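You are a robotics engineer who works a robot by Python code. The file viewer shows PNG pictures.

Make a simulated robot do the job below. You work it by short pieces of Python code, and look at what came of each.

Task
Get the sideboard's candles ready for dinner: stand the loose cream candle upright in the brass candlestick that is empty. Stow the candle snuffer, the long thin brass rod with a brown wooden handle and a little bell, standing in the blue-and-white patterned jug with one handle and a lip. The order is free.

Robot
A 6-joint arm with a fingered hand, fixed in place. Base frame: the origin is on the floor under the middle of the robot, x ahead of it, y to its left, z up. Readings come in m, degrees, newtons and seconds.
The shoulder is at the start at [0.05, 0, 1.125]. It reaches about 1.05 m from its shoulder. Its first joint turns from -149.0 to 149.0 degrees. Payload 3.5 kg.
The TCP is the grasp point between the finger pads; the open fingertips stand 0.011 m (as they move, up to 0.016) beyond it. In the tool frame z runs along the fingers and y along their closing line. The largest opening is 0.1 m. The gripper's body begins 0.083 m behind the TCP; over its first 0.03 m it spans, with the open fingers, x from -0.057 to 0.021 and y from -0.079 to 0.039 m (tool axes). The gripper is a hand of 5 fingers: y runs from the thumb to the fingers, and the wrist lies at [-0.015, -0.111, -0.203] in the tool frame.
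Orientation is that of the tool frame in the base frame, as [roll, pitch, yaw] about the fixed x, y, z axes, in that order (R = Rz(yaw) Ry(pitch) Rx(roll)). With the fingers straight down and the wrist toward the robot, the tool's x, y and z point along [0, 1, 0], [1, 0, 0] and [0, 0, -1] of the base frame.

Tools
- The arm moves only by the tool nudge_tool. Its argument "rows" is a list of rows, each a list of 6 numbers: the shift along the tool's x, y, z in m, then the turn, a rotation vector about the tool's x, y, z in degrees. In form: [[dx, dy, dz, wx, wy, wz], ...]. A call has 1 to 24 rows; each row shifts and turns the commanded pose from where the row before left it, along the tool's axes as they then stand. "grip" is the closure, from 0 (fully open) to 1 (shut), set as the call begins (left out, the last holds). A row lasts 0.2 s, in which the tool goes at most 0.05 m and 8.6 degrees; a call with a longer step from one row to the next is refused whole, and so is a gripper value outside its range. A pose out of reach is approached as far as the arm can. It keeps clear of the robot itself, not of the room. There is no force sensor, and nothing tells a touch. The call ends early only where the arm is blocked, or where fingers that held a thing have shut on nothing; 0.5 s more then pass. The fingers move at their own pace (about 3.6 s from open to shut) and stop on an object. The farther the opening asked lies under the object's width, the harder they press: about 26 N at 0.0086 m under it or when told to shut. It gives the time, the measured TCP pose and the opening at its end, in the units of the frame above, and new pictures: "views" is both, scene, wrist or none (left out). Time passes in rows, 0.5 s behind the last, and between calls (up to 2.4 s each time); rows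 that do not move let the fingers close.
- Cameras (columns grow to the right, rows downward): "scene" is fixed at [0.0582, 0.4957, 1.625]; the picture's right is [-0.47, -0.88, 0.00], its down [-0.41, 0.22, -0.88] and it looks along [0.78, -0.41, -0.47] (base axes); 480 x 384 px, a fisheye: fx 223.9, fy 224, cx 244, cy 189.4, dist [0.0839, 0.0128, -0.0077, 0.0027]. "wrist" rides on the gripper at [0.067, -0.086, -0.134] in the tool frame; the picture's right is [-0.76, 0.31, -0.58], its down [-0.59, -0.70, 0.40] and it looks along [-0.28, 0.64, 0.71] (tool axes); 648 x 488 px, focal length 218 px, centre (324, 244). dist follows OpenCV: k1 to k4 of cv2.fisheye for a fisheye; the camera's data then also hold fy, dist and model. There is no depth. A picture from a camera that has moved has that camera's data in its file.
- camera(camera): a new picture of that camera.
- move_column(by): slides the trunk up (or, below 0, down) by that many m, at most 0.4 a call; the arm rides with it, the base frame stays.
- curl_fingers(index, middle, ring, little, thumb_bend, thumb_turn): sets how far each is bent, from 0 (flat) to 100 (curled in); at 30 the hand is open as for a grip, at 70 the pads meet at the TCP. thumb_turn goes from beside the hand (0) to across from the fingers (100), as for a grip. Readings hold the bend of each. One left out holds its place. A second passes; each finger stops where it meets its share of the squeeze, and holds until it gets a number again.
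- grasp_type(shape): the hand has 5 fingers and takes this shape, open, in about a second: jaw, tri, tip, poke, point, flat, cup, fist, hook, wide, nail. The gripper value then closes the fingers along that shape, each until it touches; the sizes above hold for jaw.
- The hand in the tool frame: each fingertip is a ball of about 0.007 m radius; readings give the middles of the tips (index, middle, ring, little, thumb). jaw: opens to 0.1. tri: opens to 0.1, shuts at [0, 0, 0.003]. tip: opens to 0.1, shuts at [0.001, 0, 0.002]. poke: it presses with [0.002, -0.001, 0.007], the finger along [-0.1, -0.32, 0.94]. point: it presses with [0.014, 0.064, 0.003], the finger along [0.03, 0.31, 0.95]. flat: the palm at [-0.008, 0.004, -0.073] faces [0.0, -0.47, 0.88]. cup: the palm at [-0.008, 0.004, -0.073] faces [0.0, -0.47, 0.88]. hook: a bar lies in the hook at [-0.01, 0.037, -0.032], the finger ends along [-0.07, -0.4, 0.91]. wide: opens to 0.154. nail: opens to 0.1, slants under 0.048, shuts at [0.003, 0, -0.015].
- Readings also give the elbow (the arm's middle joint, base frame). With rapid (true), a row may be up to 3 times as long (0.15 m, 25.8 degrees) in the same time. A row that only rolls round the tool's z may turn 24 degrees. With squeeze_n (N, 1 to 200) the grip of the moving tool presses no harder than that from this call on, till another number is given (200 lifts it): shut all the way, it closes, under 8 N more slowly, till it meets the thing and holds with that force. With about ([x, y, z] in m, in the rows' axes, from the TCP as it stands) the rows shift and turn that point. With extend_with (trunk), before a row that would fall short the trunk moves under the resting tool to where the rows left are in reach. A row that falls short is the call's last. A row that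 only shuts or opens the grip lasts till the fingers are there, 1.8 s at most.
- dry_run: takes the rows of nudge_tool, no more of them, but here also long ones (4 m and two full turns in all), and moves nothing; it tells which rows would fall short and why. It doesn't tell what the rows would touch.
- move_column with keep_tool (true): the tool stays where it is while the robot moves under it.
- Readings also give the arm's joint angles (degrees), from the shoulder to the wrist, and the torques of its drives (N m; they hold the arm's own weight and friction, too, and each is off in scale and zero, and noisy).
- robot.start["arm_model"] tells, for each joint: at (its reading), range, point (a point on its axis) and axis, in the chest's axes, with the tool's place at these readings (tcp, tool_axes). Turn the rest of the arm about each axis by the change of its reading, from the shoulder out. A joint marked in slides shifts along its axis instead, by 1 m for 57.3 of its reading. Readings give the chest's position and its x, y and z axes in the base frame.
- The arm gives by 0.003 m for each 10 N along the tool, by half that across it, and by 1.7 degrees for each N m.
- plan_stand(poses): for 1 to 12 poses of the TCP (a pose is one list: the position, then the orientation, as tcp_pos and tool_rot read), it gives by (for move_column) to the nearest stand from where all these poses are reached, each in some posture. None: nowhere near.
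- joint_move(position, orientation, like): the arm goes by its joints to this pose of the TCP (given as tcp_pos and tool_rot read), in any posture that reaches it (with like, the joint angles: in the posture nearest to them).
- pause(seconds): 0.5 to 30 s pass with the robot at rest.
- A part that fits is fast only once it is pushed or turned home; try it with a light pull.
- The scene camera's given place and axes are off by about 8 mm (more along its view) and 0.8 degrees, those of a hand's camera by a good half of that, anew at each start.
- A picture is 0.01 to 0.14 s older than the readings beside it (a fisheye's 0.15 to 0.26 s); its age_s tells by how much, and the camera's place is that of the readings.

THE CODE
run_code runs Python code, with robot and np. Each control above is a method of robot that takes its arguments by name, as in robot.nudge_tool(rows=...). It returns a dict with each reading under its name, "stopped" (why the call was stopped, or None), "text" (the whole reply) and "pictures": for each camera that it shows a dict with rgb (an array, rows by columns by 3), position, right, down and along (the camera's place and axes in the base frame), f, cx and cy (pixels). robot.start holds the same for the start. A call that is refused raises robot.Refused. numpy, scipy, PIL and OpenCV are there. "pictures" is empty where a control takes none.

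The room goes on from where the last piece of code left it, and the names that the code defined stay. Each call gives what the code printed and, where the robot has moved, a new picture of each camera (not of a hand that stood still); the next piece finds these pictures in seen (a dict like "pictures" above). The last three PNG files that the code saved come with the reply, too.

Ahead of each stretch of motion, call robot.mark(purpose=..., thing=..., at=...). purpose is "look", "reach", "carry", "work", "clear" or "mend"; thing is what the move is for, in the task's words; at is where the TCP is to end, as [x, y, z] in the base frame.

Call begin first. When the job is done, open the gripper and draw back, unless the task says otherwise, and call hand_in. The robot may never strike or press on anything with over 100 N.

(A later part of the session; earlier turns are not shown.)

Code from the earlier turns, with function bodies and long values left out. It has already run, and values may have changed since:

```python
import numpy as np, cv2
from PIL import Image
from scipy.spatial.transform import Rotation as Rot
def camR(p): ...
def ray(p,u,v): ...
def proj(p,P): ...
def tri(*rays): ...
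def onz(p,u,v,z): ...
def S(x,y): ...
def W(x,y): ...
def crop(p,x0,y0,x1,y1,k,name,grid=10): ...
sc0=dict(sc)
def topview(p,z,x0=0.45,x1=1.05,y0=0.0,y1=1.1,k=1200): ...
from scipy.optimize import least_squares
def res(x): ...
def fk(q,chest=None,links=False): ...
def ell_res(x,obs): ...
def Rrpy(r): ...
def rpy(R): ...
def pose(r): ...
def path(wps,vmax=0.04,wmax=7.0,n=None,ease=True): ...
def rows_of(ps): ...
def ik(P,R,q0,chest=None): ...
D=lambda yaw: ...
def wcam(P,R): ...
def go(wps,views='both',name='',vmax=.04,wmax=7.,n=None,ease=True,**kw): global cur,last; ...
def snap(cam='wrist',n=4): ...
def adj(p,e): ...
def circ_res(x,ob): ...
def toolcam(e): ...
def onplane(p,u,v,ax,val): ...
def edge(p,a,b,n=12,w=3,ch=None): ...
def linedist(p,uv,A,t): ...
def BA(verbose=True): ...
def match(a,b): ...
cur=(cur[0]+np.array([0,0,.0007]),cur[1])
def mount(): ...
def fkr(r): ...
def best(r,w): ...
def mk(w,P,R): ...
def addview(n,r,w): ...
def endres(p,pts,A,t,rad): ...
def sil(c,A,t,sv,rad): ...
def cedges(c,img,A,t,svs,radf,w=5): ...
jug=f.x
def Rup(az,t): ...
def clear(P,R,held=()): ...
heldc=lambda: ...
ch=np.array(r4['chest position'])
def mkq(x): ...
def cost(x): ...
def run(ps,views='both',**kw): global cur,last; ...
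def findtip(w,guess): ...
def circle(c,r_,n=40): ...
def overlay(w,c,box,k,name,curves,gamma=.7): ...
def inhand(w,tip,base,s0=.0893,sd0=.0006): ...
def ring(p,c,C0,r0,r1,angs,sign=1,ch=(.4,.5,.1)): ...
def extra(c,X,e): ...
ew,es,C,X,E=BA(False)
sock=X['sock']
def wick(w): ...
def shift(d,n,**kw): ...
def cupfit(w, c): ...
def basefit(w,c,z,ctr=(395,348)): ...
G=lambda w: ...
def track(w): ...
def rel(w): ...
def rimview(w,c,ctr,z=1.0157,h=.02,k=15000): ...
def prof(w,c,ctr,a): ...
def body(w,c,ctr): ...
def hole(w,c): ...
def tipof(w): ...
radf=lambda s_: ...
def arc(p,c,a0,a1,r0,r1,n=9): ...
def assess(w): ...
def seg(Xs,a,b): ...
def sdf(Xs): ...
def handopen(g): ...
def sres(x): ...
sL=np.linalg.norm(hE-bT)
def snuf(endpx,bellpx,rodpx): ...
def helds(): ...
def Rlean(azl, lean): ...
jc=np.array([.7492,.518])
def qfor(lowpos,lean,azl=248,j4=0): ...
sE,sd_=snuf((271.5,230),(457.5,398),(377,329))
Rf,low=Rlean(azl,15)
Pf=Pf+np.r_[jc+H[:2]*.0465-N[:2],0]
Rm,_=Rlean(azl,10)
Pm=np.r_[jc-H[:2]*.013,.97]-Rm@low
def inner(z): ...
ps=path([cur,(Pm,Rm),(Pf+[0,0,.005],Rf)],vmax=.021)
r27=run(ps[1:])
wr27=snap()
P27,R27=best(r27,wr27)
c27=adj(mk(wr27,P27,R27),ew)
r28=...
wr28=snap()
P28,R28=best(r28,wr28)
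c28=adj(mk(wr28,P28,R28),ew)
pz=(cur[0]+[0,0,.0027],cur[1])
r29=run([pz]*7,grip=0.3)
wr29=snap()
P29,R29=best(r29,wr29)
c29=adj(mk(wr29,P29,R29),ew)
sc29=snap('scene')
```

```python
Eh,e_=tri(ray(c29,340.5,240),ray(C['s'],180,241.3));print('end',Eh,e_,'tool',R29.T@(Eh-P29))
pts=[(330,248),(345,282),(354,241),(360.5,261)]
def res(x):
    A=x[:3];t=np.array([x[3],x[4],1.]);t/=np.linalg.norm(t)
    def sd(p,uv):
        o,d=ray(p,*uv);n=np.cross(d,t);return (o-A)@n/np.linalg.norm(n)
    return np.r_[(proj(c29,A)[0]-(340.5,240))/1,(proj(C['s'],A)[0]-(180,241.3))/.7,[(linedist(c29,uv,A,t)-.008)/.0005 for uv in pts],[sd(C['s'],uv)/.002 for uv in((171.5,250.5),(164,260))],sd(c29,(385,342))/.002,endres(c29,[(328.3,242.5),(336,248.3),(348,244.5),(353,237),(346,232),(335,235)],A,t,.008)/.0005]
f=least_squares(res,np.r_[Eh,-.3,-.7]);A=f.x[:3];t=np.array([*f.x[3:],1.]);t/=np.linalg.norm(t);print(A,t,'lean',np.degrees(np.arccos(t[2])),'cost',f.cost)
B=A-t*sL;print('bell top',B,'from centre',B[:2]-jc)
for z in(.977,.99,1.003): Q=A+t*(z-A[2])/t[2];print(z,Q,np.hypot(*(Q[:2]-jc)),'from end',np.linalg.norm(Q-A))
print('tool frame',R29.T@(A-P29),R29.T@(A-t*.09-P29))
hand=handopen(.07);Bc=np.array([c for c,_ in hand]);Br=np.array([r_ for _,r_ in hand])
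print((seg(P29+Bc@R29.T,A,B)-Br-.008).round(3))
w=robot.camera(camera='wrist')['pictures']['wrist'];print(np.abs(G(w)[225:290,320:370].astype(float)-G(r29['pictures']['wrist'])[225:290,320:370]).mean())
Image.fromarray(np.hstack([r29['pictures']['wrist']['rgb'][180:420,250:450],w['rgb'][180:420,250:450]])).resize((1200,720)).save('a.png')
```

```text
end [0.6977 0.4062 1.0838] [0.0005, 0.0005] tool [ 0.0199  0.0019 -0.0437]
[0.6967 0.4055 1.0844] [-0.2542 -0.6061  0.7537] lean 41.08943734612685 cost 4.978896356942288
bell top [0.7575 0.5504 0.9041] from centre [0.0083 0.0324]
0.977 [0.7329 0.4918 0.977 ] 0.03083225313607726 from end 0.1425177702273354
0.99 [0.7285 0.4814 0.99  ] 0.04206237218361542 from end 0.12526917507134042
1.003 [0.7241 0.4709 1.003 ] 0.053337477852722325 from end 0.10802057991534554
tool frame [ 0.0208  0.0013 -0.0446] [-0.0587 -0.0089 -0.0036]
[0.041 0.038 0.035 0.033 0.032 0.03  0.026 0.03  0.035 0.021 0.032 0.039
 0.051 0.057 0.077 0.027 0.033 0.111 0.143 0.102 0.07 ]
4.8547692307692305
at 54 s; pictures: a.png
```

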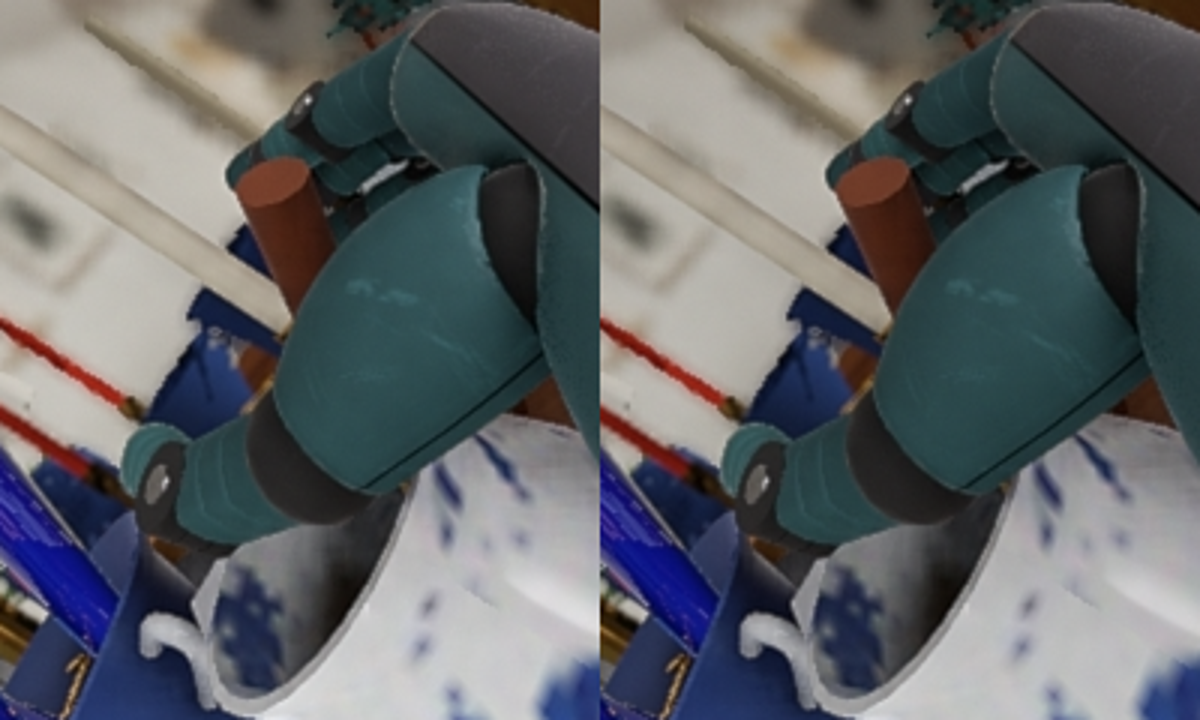

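```python
sdf1=sdf
def sdf(Xs):
    o=sdf1(Xs);o['snuffer']=seg(Xs,A,B)-.008;return o
wps=[(cur[0]+[-.03,-.035,.03],cur[1]),(cur[0]+[-.085,-.045,.065],cur[1]),(cur[0]+[-.125,-.025,.09],cur[1])]
ps=path([cur]+wps,vmax=.025);q_=r29['joint angles']
for i,(P,R) in enumerate(ps):
    hand=handopen(min(.1,.07+.005*i));q_=ik(P,R,q_,ch);print(P,q_.round(1),clear(P,R))
print(robot.dry_run(rows=rows_of(ps))['text'])
```

```text
[0.7173 0.4491 1.0764] [-32.7  77.9   0.    6.8   8.2  27.9  84.7] {'hand': [('snuffer', 0.021), ('handle', 0.028)]}
[0.7137 0.442  1.081 ] [-32.3  78.2   0.    6.4   7.4  27.6  85.4] {'hand': [('snuffer', 0.026), ('handle', 0.036)]}
[0.7047 0.4282 1.0909] [-31.6  78.8   0.    5.4   6.1  26.8  86.8] {'hand': [('snuffer', 0.028), ('shade', 0.048)]}
[0.6904 0.4155 1.1038] [-31.2  79.8   0.    4.2   5.6  25.9  87.3] {'hand': [('snuffer', 0.028), ('shade', 0.036)]}
[0.673  0.4097 1.1167] [-31.7  80.8   0.    3.1   6.8  24.9  86.1] {'hand': [('snuffer', 0.018), ('shade', 0.034)]}
[0.6521 0.4056 1.1295] [-32.5  81.9   0.    1.9   9.   24.   83.7] {'hand': [('snuffer', 0.013), ('shade', 0.04)]}
[0.6315 0.4041 1.1419] [-33.6  83.    0.    0.7  12.2  23.   80.4] {'hand': [('snuffer', 0.021), ('shade', 0.051)]}
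[0.6126 0.4098 1.1538] [-35.5  84.2   0.   -0.   17.4  22.3  75. ] {'hand': [('snuffer', 0.033), ('shade', 0.067)]}
[0.5987 0.419  1.1625] [-37.4  85.2   0.   -0.4  22.7  22.1  69.4] {'hand': [('snuffer', 0.044), ('shade', 0.085)]}
[0.5923 0.4241 1.1664] [-38.3  85.7   0.   -0.5  25.5  22.   66.6] {'hand': [('snuffer', 0.051), ('shade', 0.093)]}
would fall short: row 7, 8 (row 7: joint 3 at its end (1 is at the shoulder); short by 0.007 m and 0.0 degrees; the last pose is in reach with the trunk moved by -0.15 m; with extend_with the robot looks for a place from which the rows are in reach)
fingertips at the last pose, as now bent (base frame): [[0.631, 0.408, 1.178], [0.633, 0.413, 1.162], [0.635, 0.412, 1.145], [0.634, 0.401, 1.126], [0.555, 0.445, 1.162]]
at 54 s; pictures: scene, wrist
```

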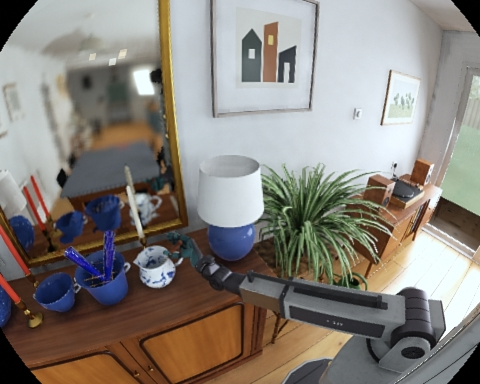

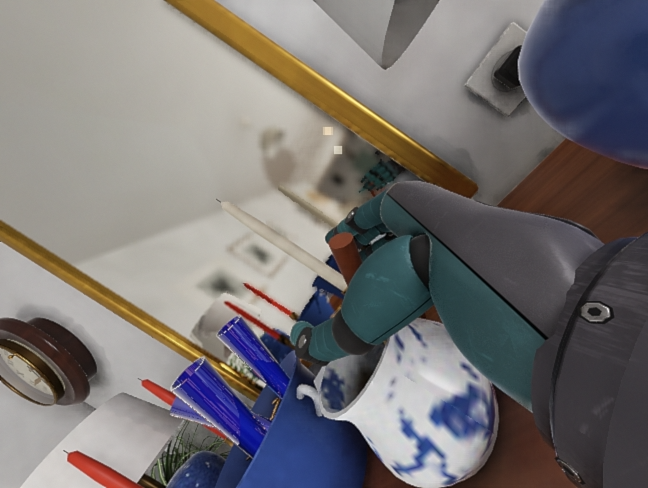

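```python
Re=Rot.from_rotvec(np.radians(14)*np.array([-np.sin(np.radians(33)),np.cos(np.radians(33)),0])).as_matrix()@cur[1]
wps=[(cur[0]+[-.018,-.022,.045],cur[1]),(cur[0]+[-.05,-.03,.1],Rot.from_matrix([cur[1],Re]).mean().as_matrix()),(cur[0]+[-.095,-.03,.15],Re)]
ps=path([cur]+wps,vmax=.028);q_=r29['joint angles'];mins=[]
for i,(P,R) in enumerate(ps):
    hand=handopen(min(.1,.07+.005*i));q_=ik(P,R,q_,ch);c_=clear(P,R);mins.append(c_['hand'][0][1]);print(P,q_.round(1),c_)
dr=robot.dry_run(rows=rows_of(ps))['text'];print(dr)
assert min(mins)>.019 and 'every row is in reach' in dr
robot.mark(purpose='clear',thing='candle snuffer',at=ps[-1][0].tolist())
r30=run(ps[1:],grip=0.0);wr30=snap();sc30=snap('scene',6);c30=adj(mk(wr30,*best(r30,wr30)),ew)
overlay(wr30,c30,(150,150,560,488),3,'a.png',[np.linspace(A,B,30),circle(jug[:3],jug[3],60),circle(sock,.015,12)],gamma=.7)
a0=crop(sc0,0,150,290,360,4,'b.png',0);a1=crop(sc30,0,150,290,360,4,'b.png',0);Image.fromarray(np.vstack([a0,a1])).save('b.png')
```

```text
[0.7173 0.4491 1.0764] [-32.7  77.9   0.    6.8   8.2  27.9  84.7] {'hand': [('snuffer', 0.021), ('handle', 0.028)]}
[0.7148 0.4443 1.084 ] [-32.4  78.5   0.    6.5   7.8  27.3  85.1] {'hand': [('snuffer', 0.023), ('handle', 0.038)]}
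[0.7087 0.4351 1.1002] [-31.9  79.8   0.    5.8   7.1  26.3  85.8] {'hand': [('snuffer', 0.028), ('shade', 0.047)]}
[0.6991 0.427  1.1219] [-31.8  81.9   0.    4.8   7.3  23.8  85.5] {'hand': [('snuffer', 0.027), ('shade', 0.035)]}
[0.6876 0.4224 1.1443] [-32.   84.8   0.    3.8   9.8  18.8  82.8] {'hand': [('snuffer', 0.024), ('shade', 0.034)]}
[0.6742 0.4195 1.1664] [-32.5  88.4   0.    2.7  17.4  12.2  75. ] {'hand': [('snuffer', 0.034), ('shade', 0.04)]}
[0.6594 0.4191 1.187 ] [-33.3  92.    0.    1.8  42.1   6.7  49.9] {'hand': [('snuffer', 0.048), ('shade', 0.05)]}
[0.6427 0.4191 1.2064] [-34.4  95.5   0.    1.1 101.9   5.7 -10.2] {'hand': [('shade', 0.063), ('snuffer', 0.065)]}
[0.629  0.4191 1.2202] [-35.3  98.2   0.    0.5 131.3   8.6 -39.9] {'hand': [('shade', 0.074), ('snuffer', 0.08)]}
[0.6223 0.4191 1.2264] [-35.8  99.4   0.    0.3 138.5  10.5 -47.2] {'hand': [('shade', 0.079), ('snuffer', 0.087)]}
every row is in reach
fingertips at the last pose, as now bent (base frame): [[0.663, 0.404, 1.232], [0.661, 0.407, 1.215], [0.66, 0.404, 1.198], [0.655, 0.39, 1.182], [0.584, 0.44, 1.226]]
stopped None t 56.3 pos [0.6218 0.4196 1.2269] err [-0.0005  0.0005  0.0005] rot err [-0.12 -0.   -0.19] open 0.0993
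q [-35.8, 99.4, 0.0, 0.3, 137.0, 10.6, -45.7] tq [0.22, 13.67, -0.88, 5.46, -0.11, -0.79, -0.11] chest [-0.0007, 0.001, 1.1247]
bend [30.0, 30.0, 30.0, 30.0, 28.0, 98.0] tips [[0.0053, 0.0561, -0.0002], [-0.0108, 0.0574, 0.0034], [-0.0284, 0.057, 0.0003], [-0.0427, 0.054, -0.021], [0.0002, -0.0575, 0.003]]
at 56 s; pictures: scene, wrist, a.png, b.png
```

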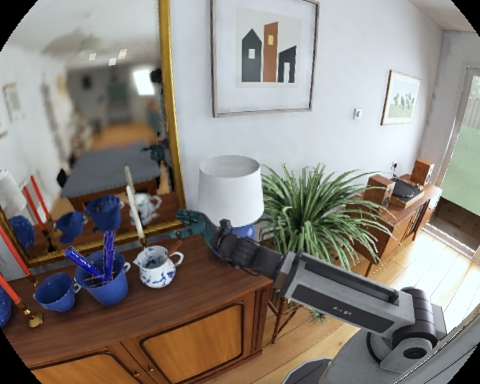

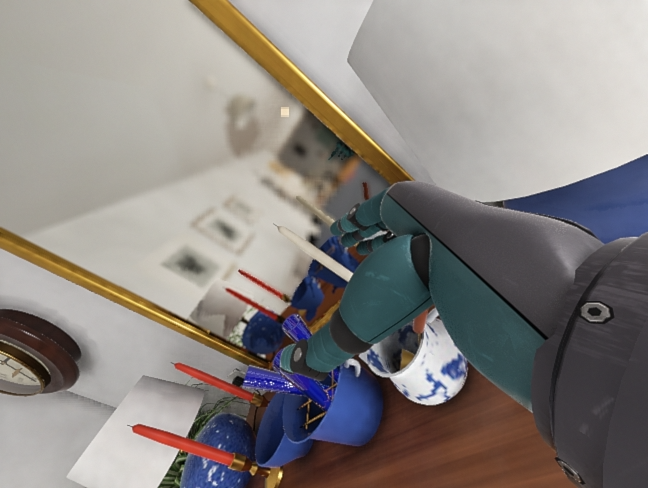

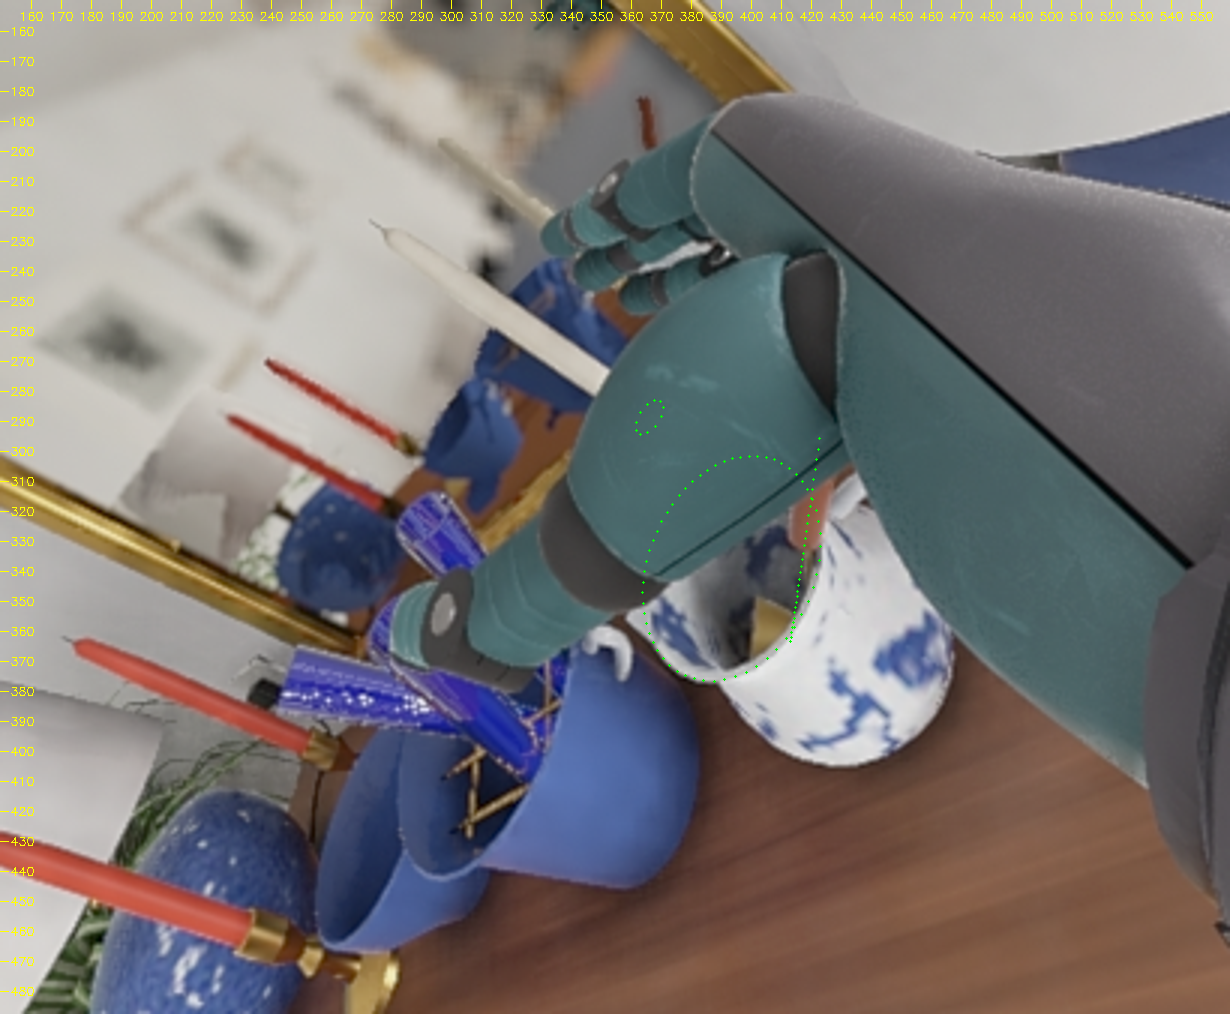

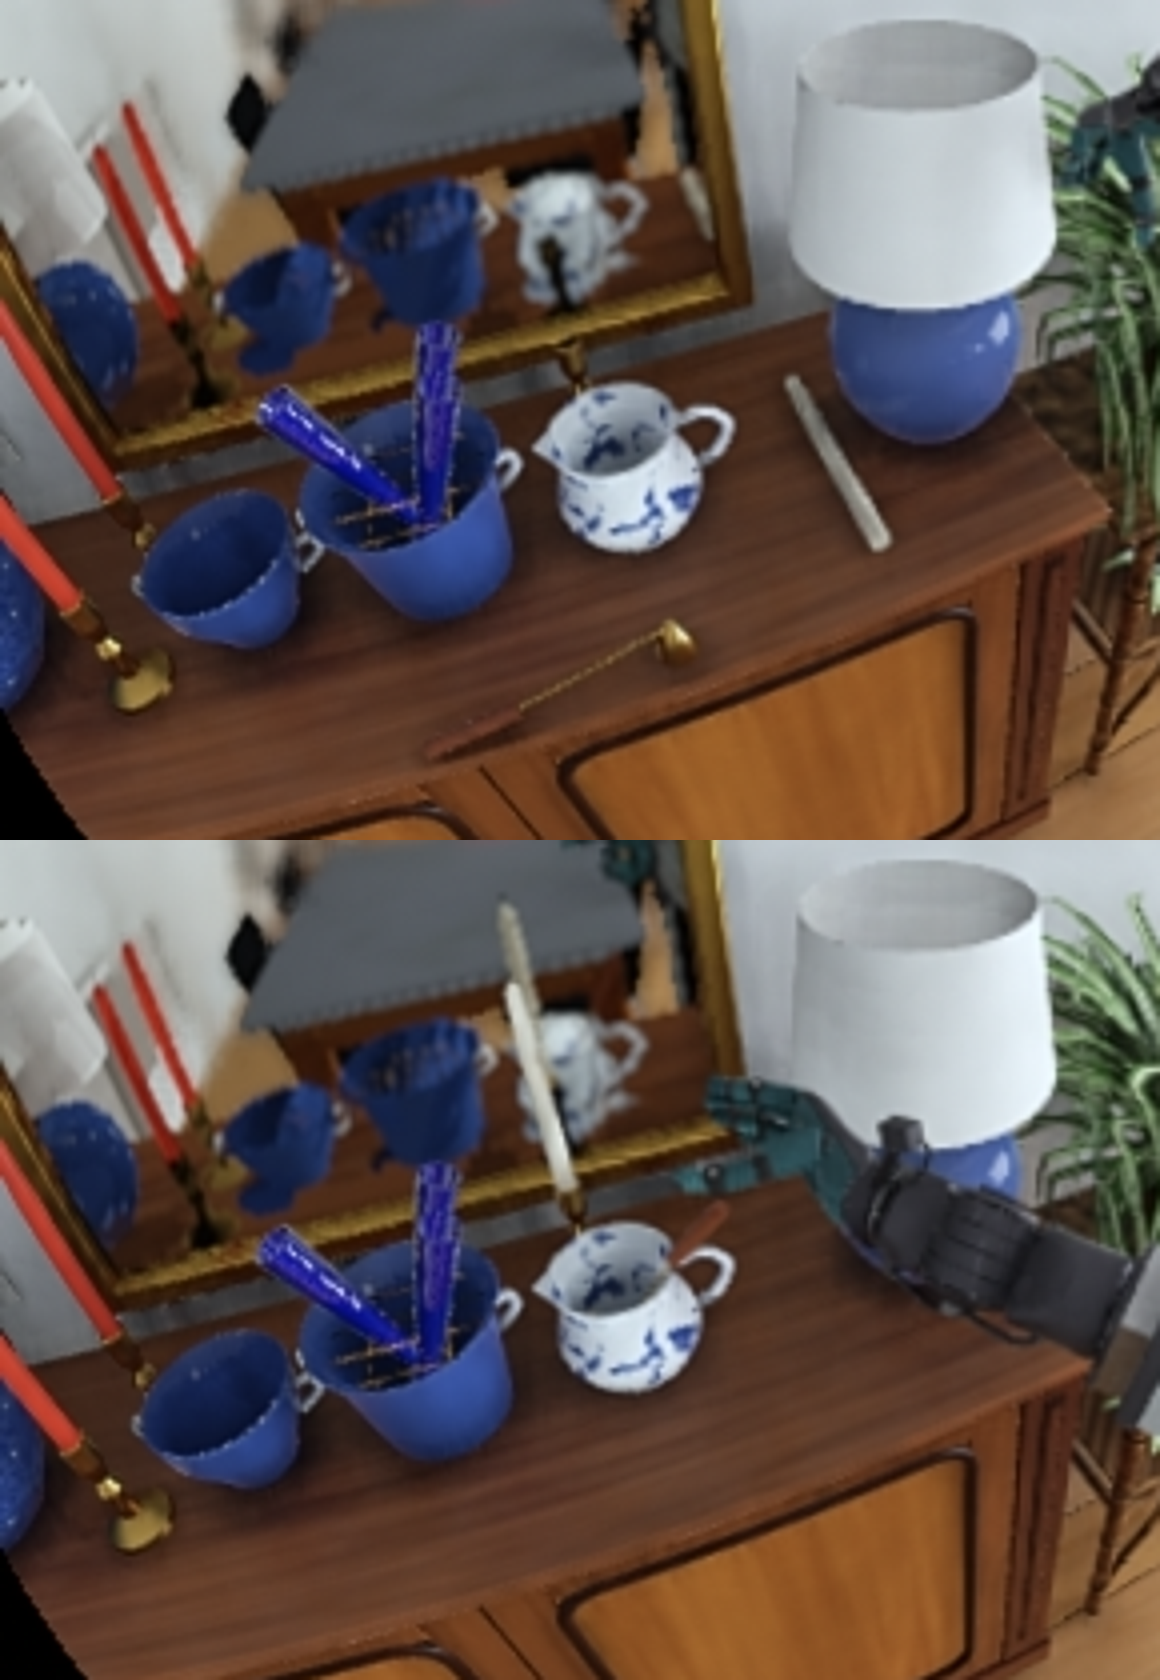

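Request:
hand_in()

```text
Handed in.
```

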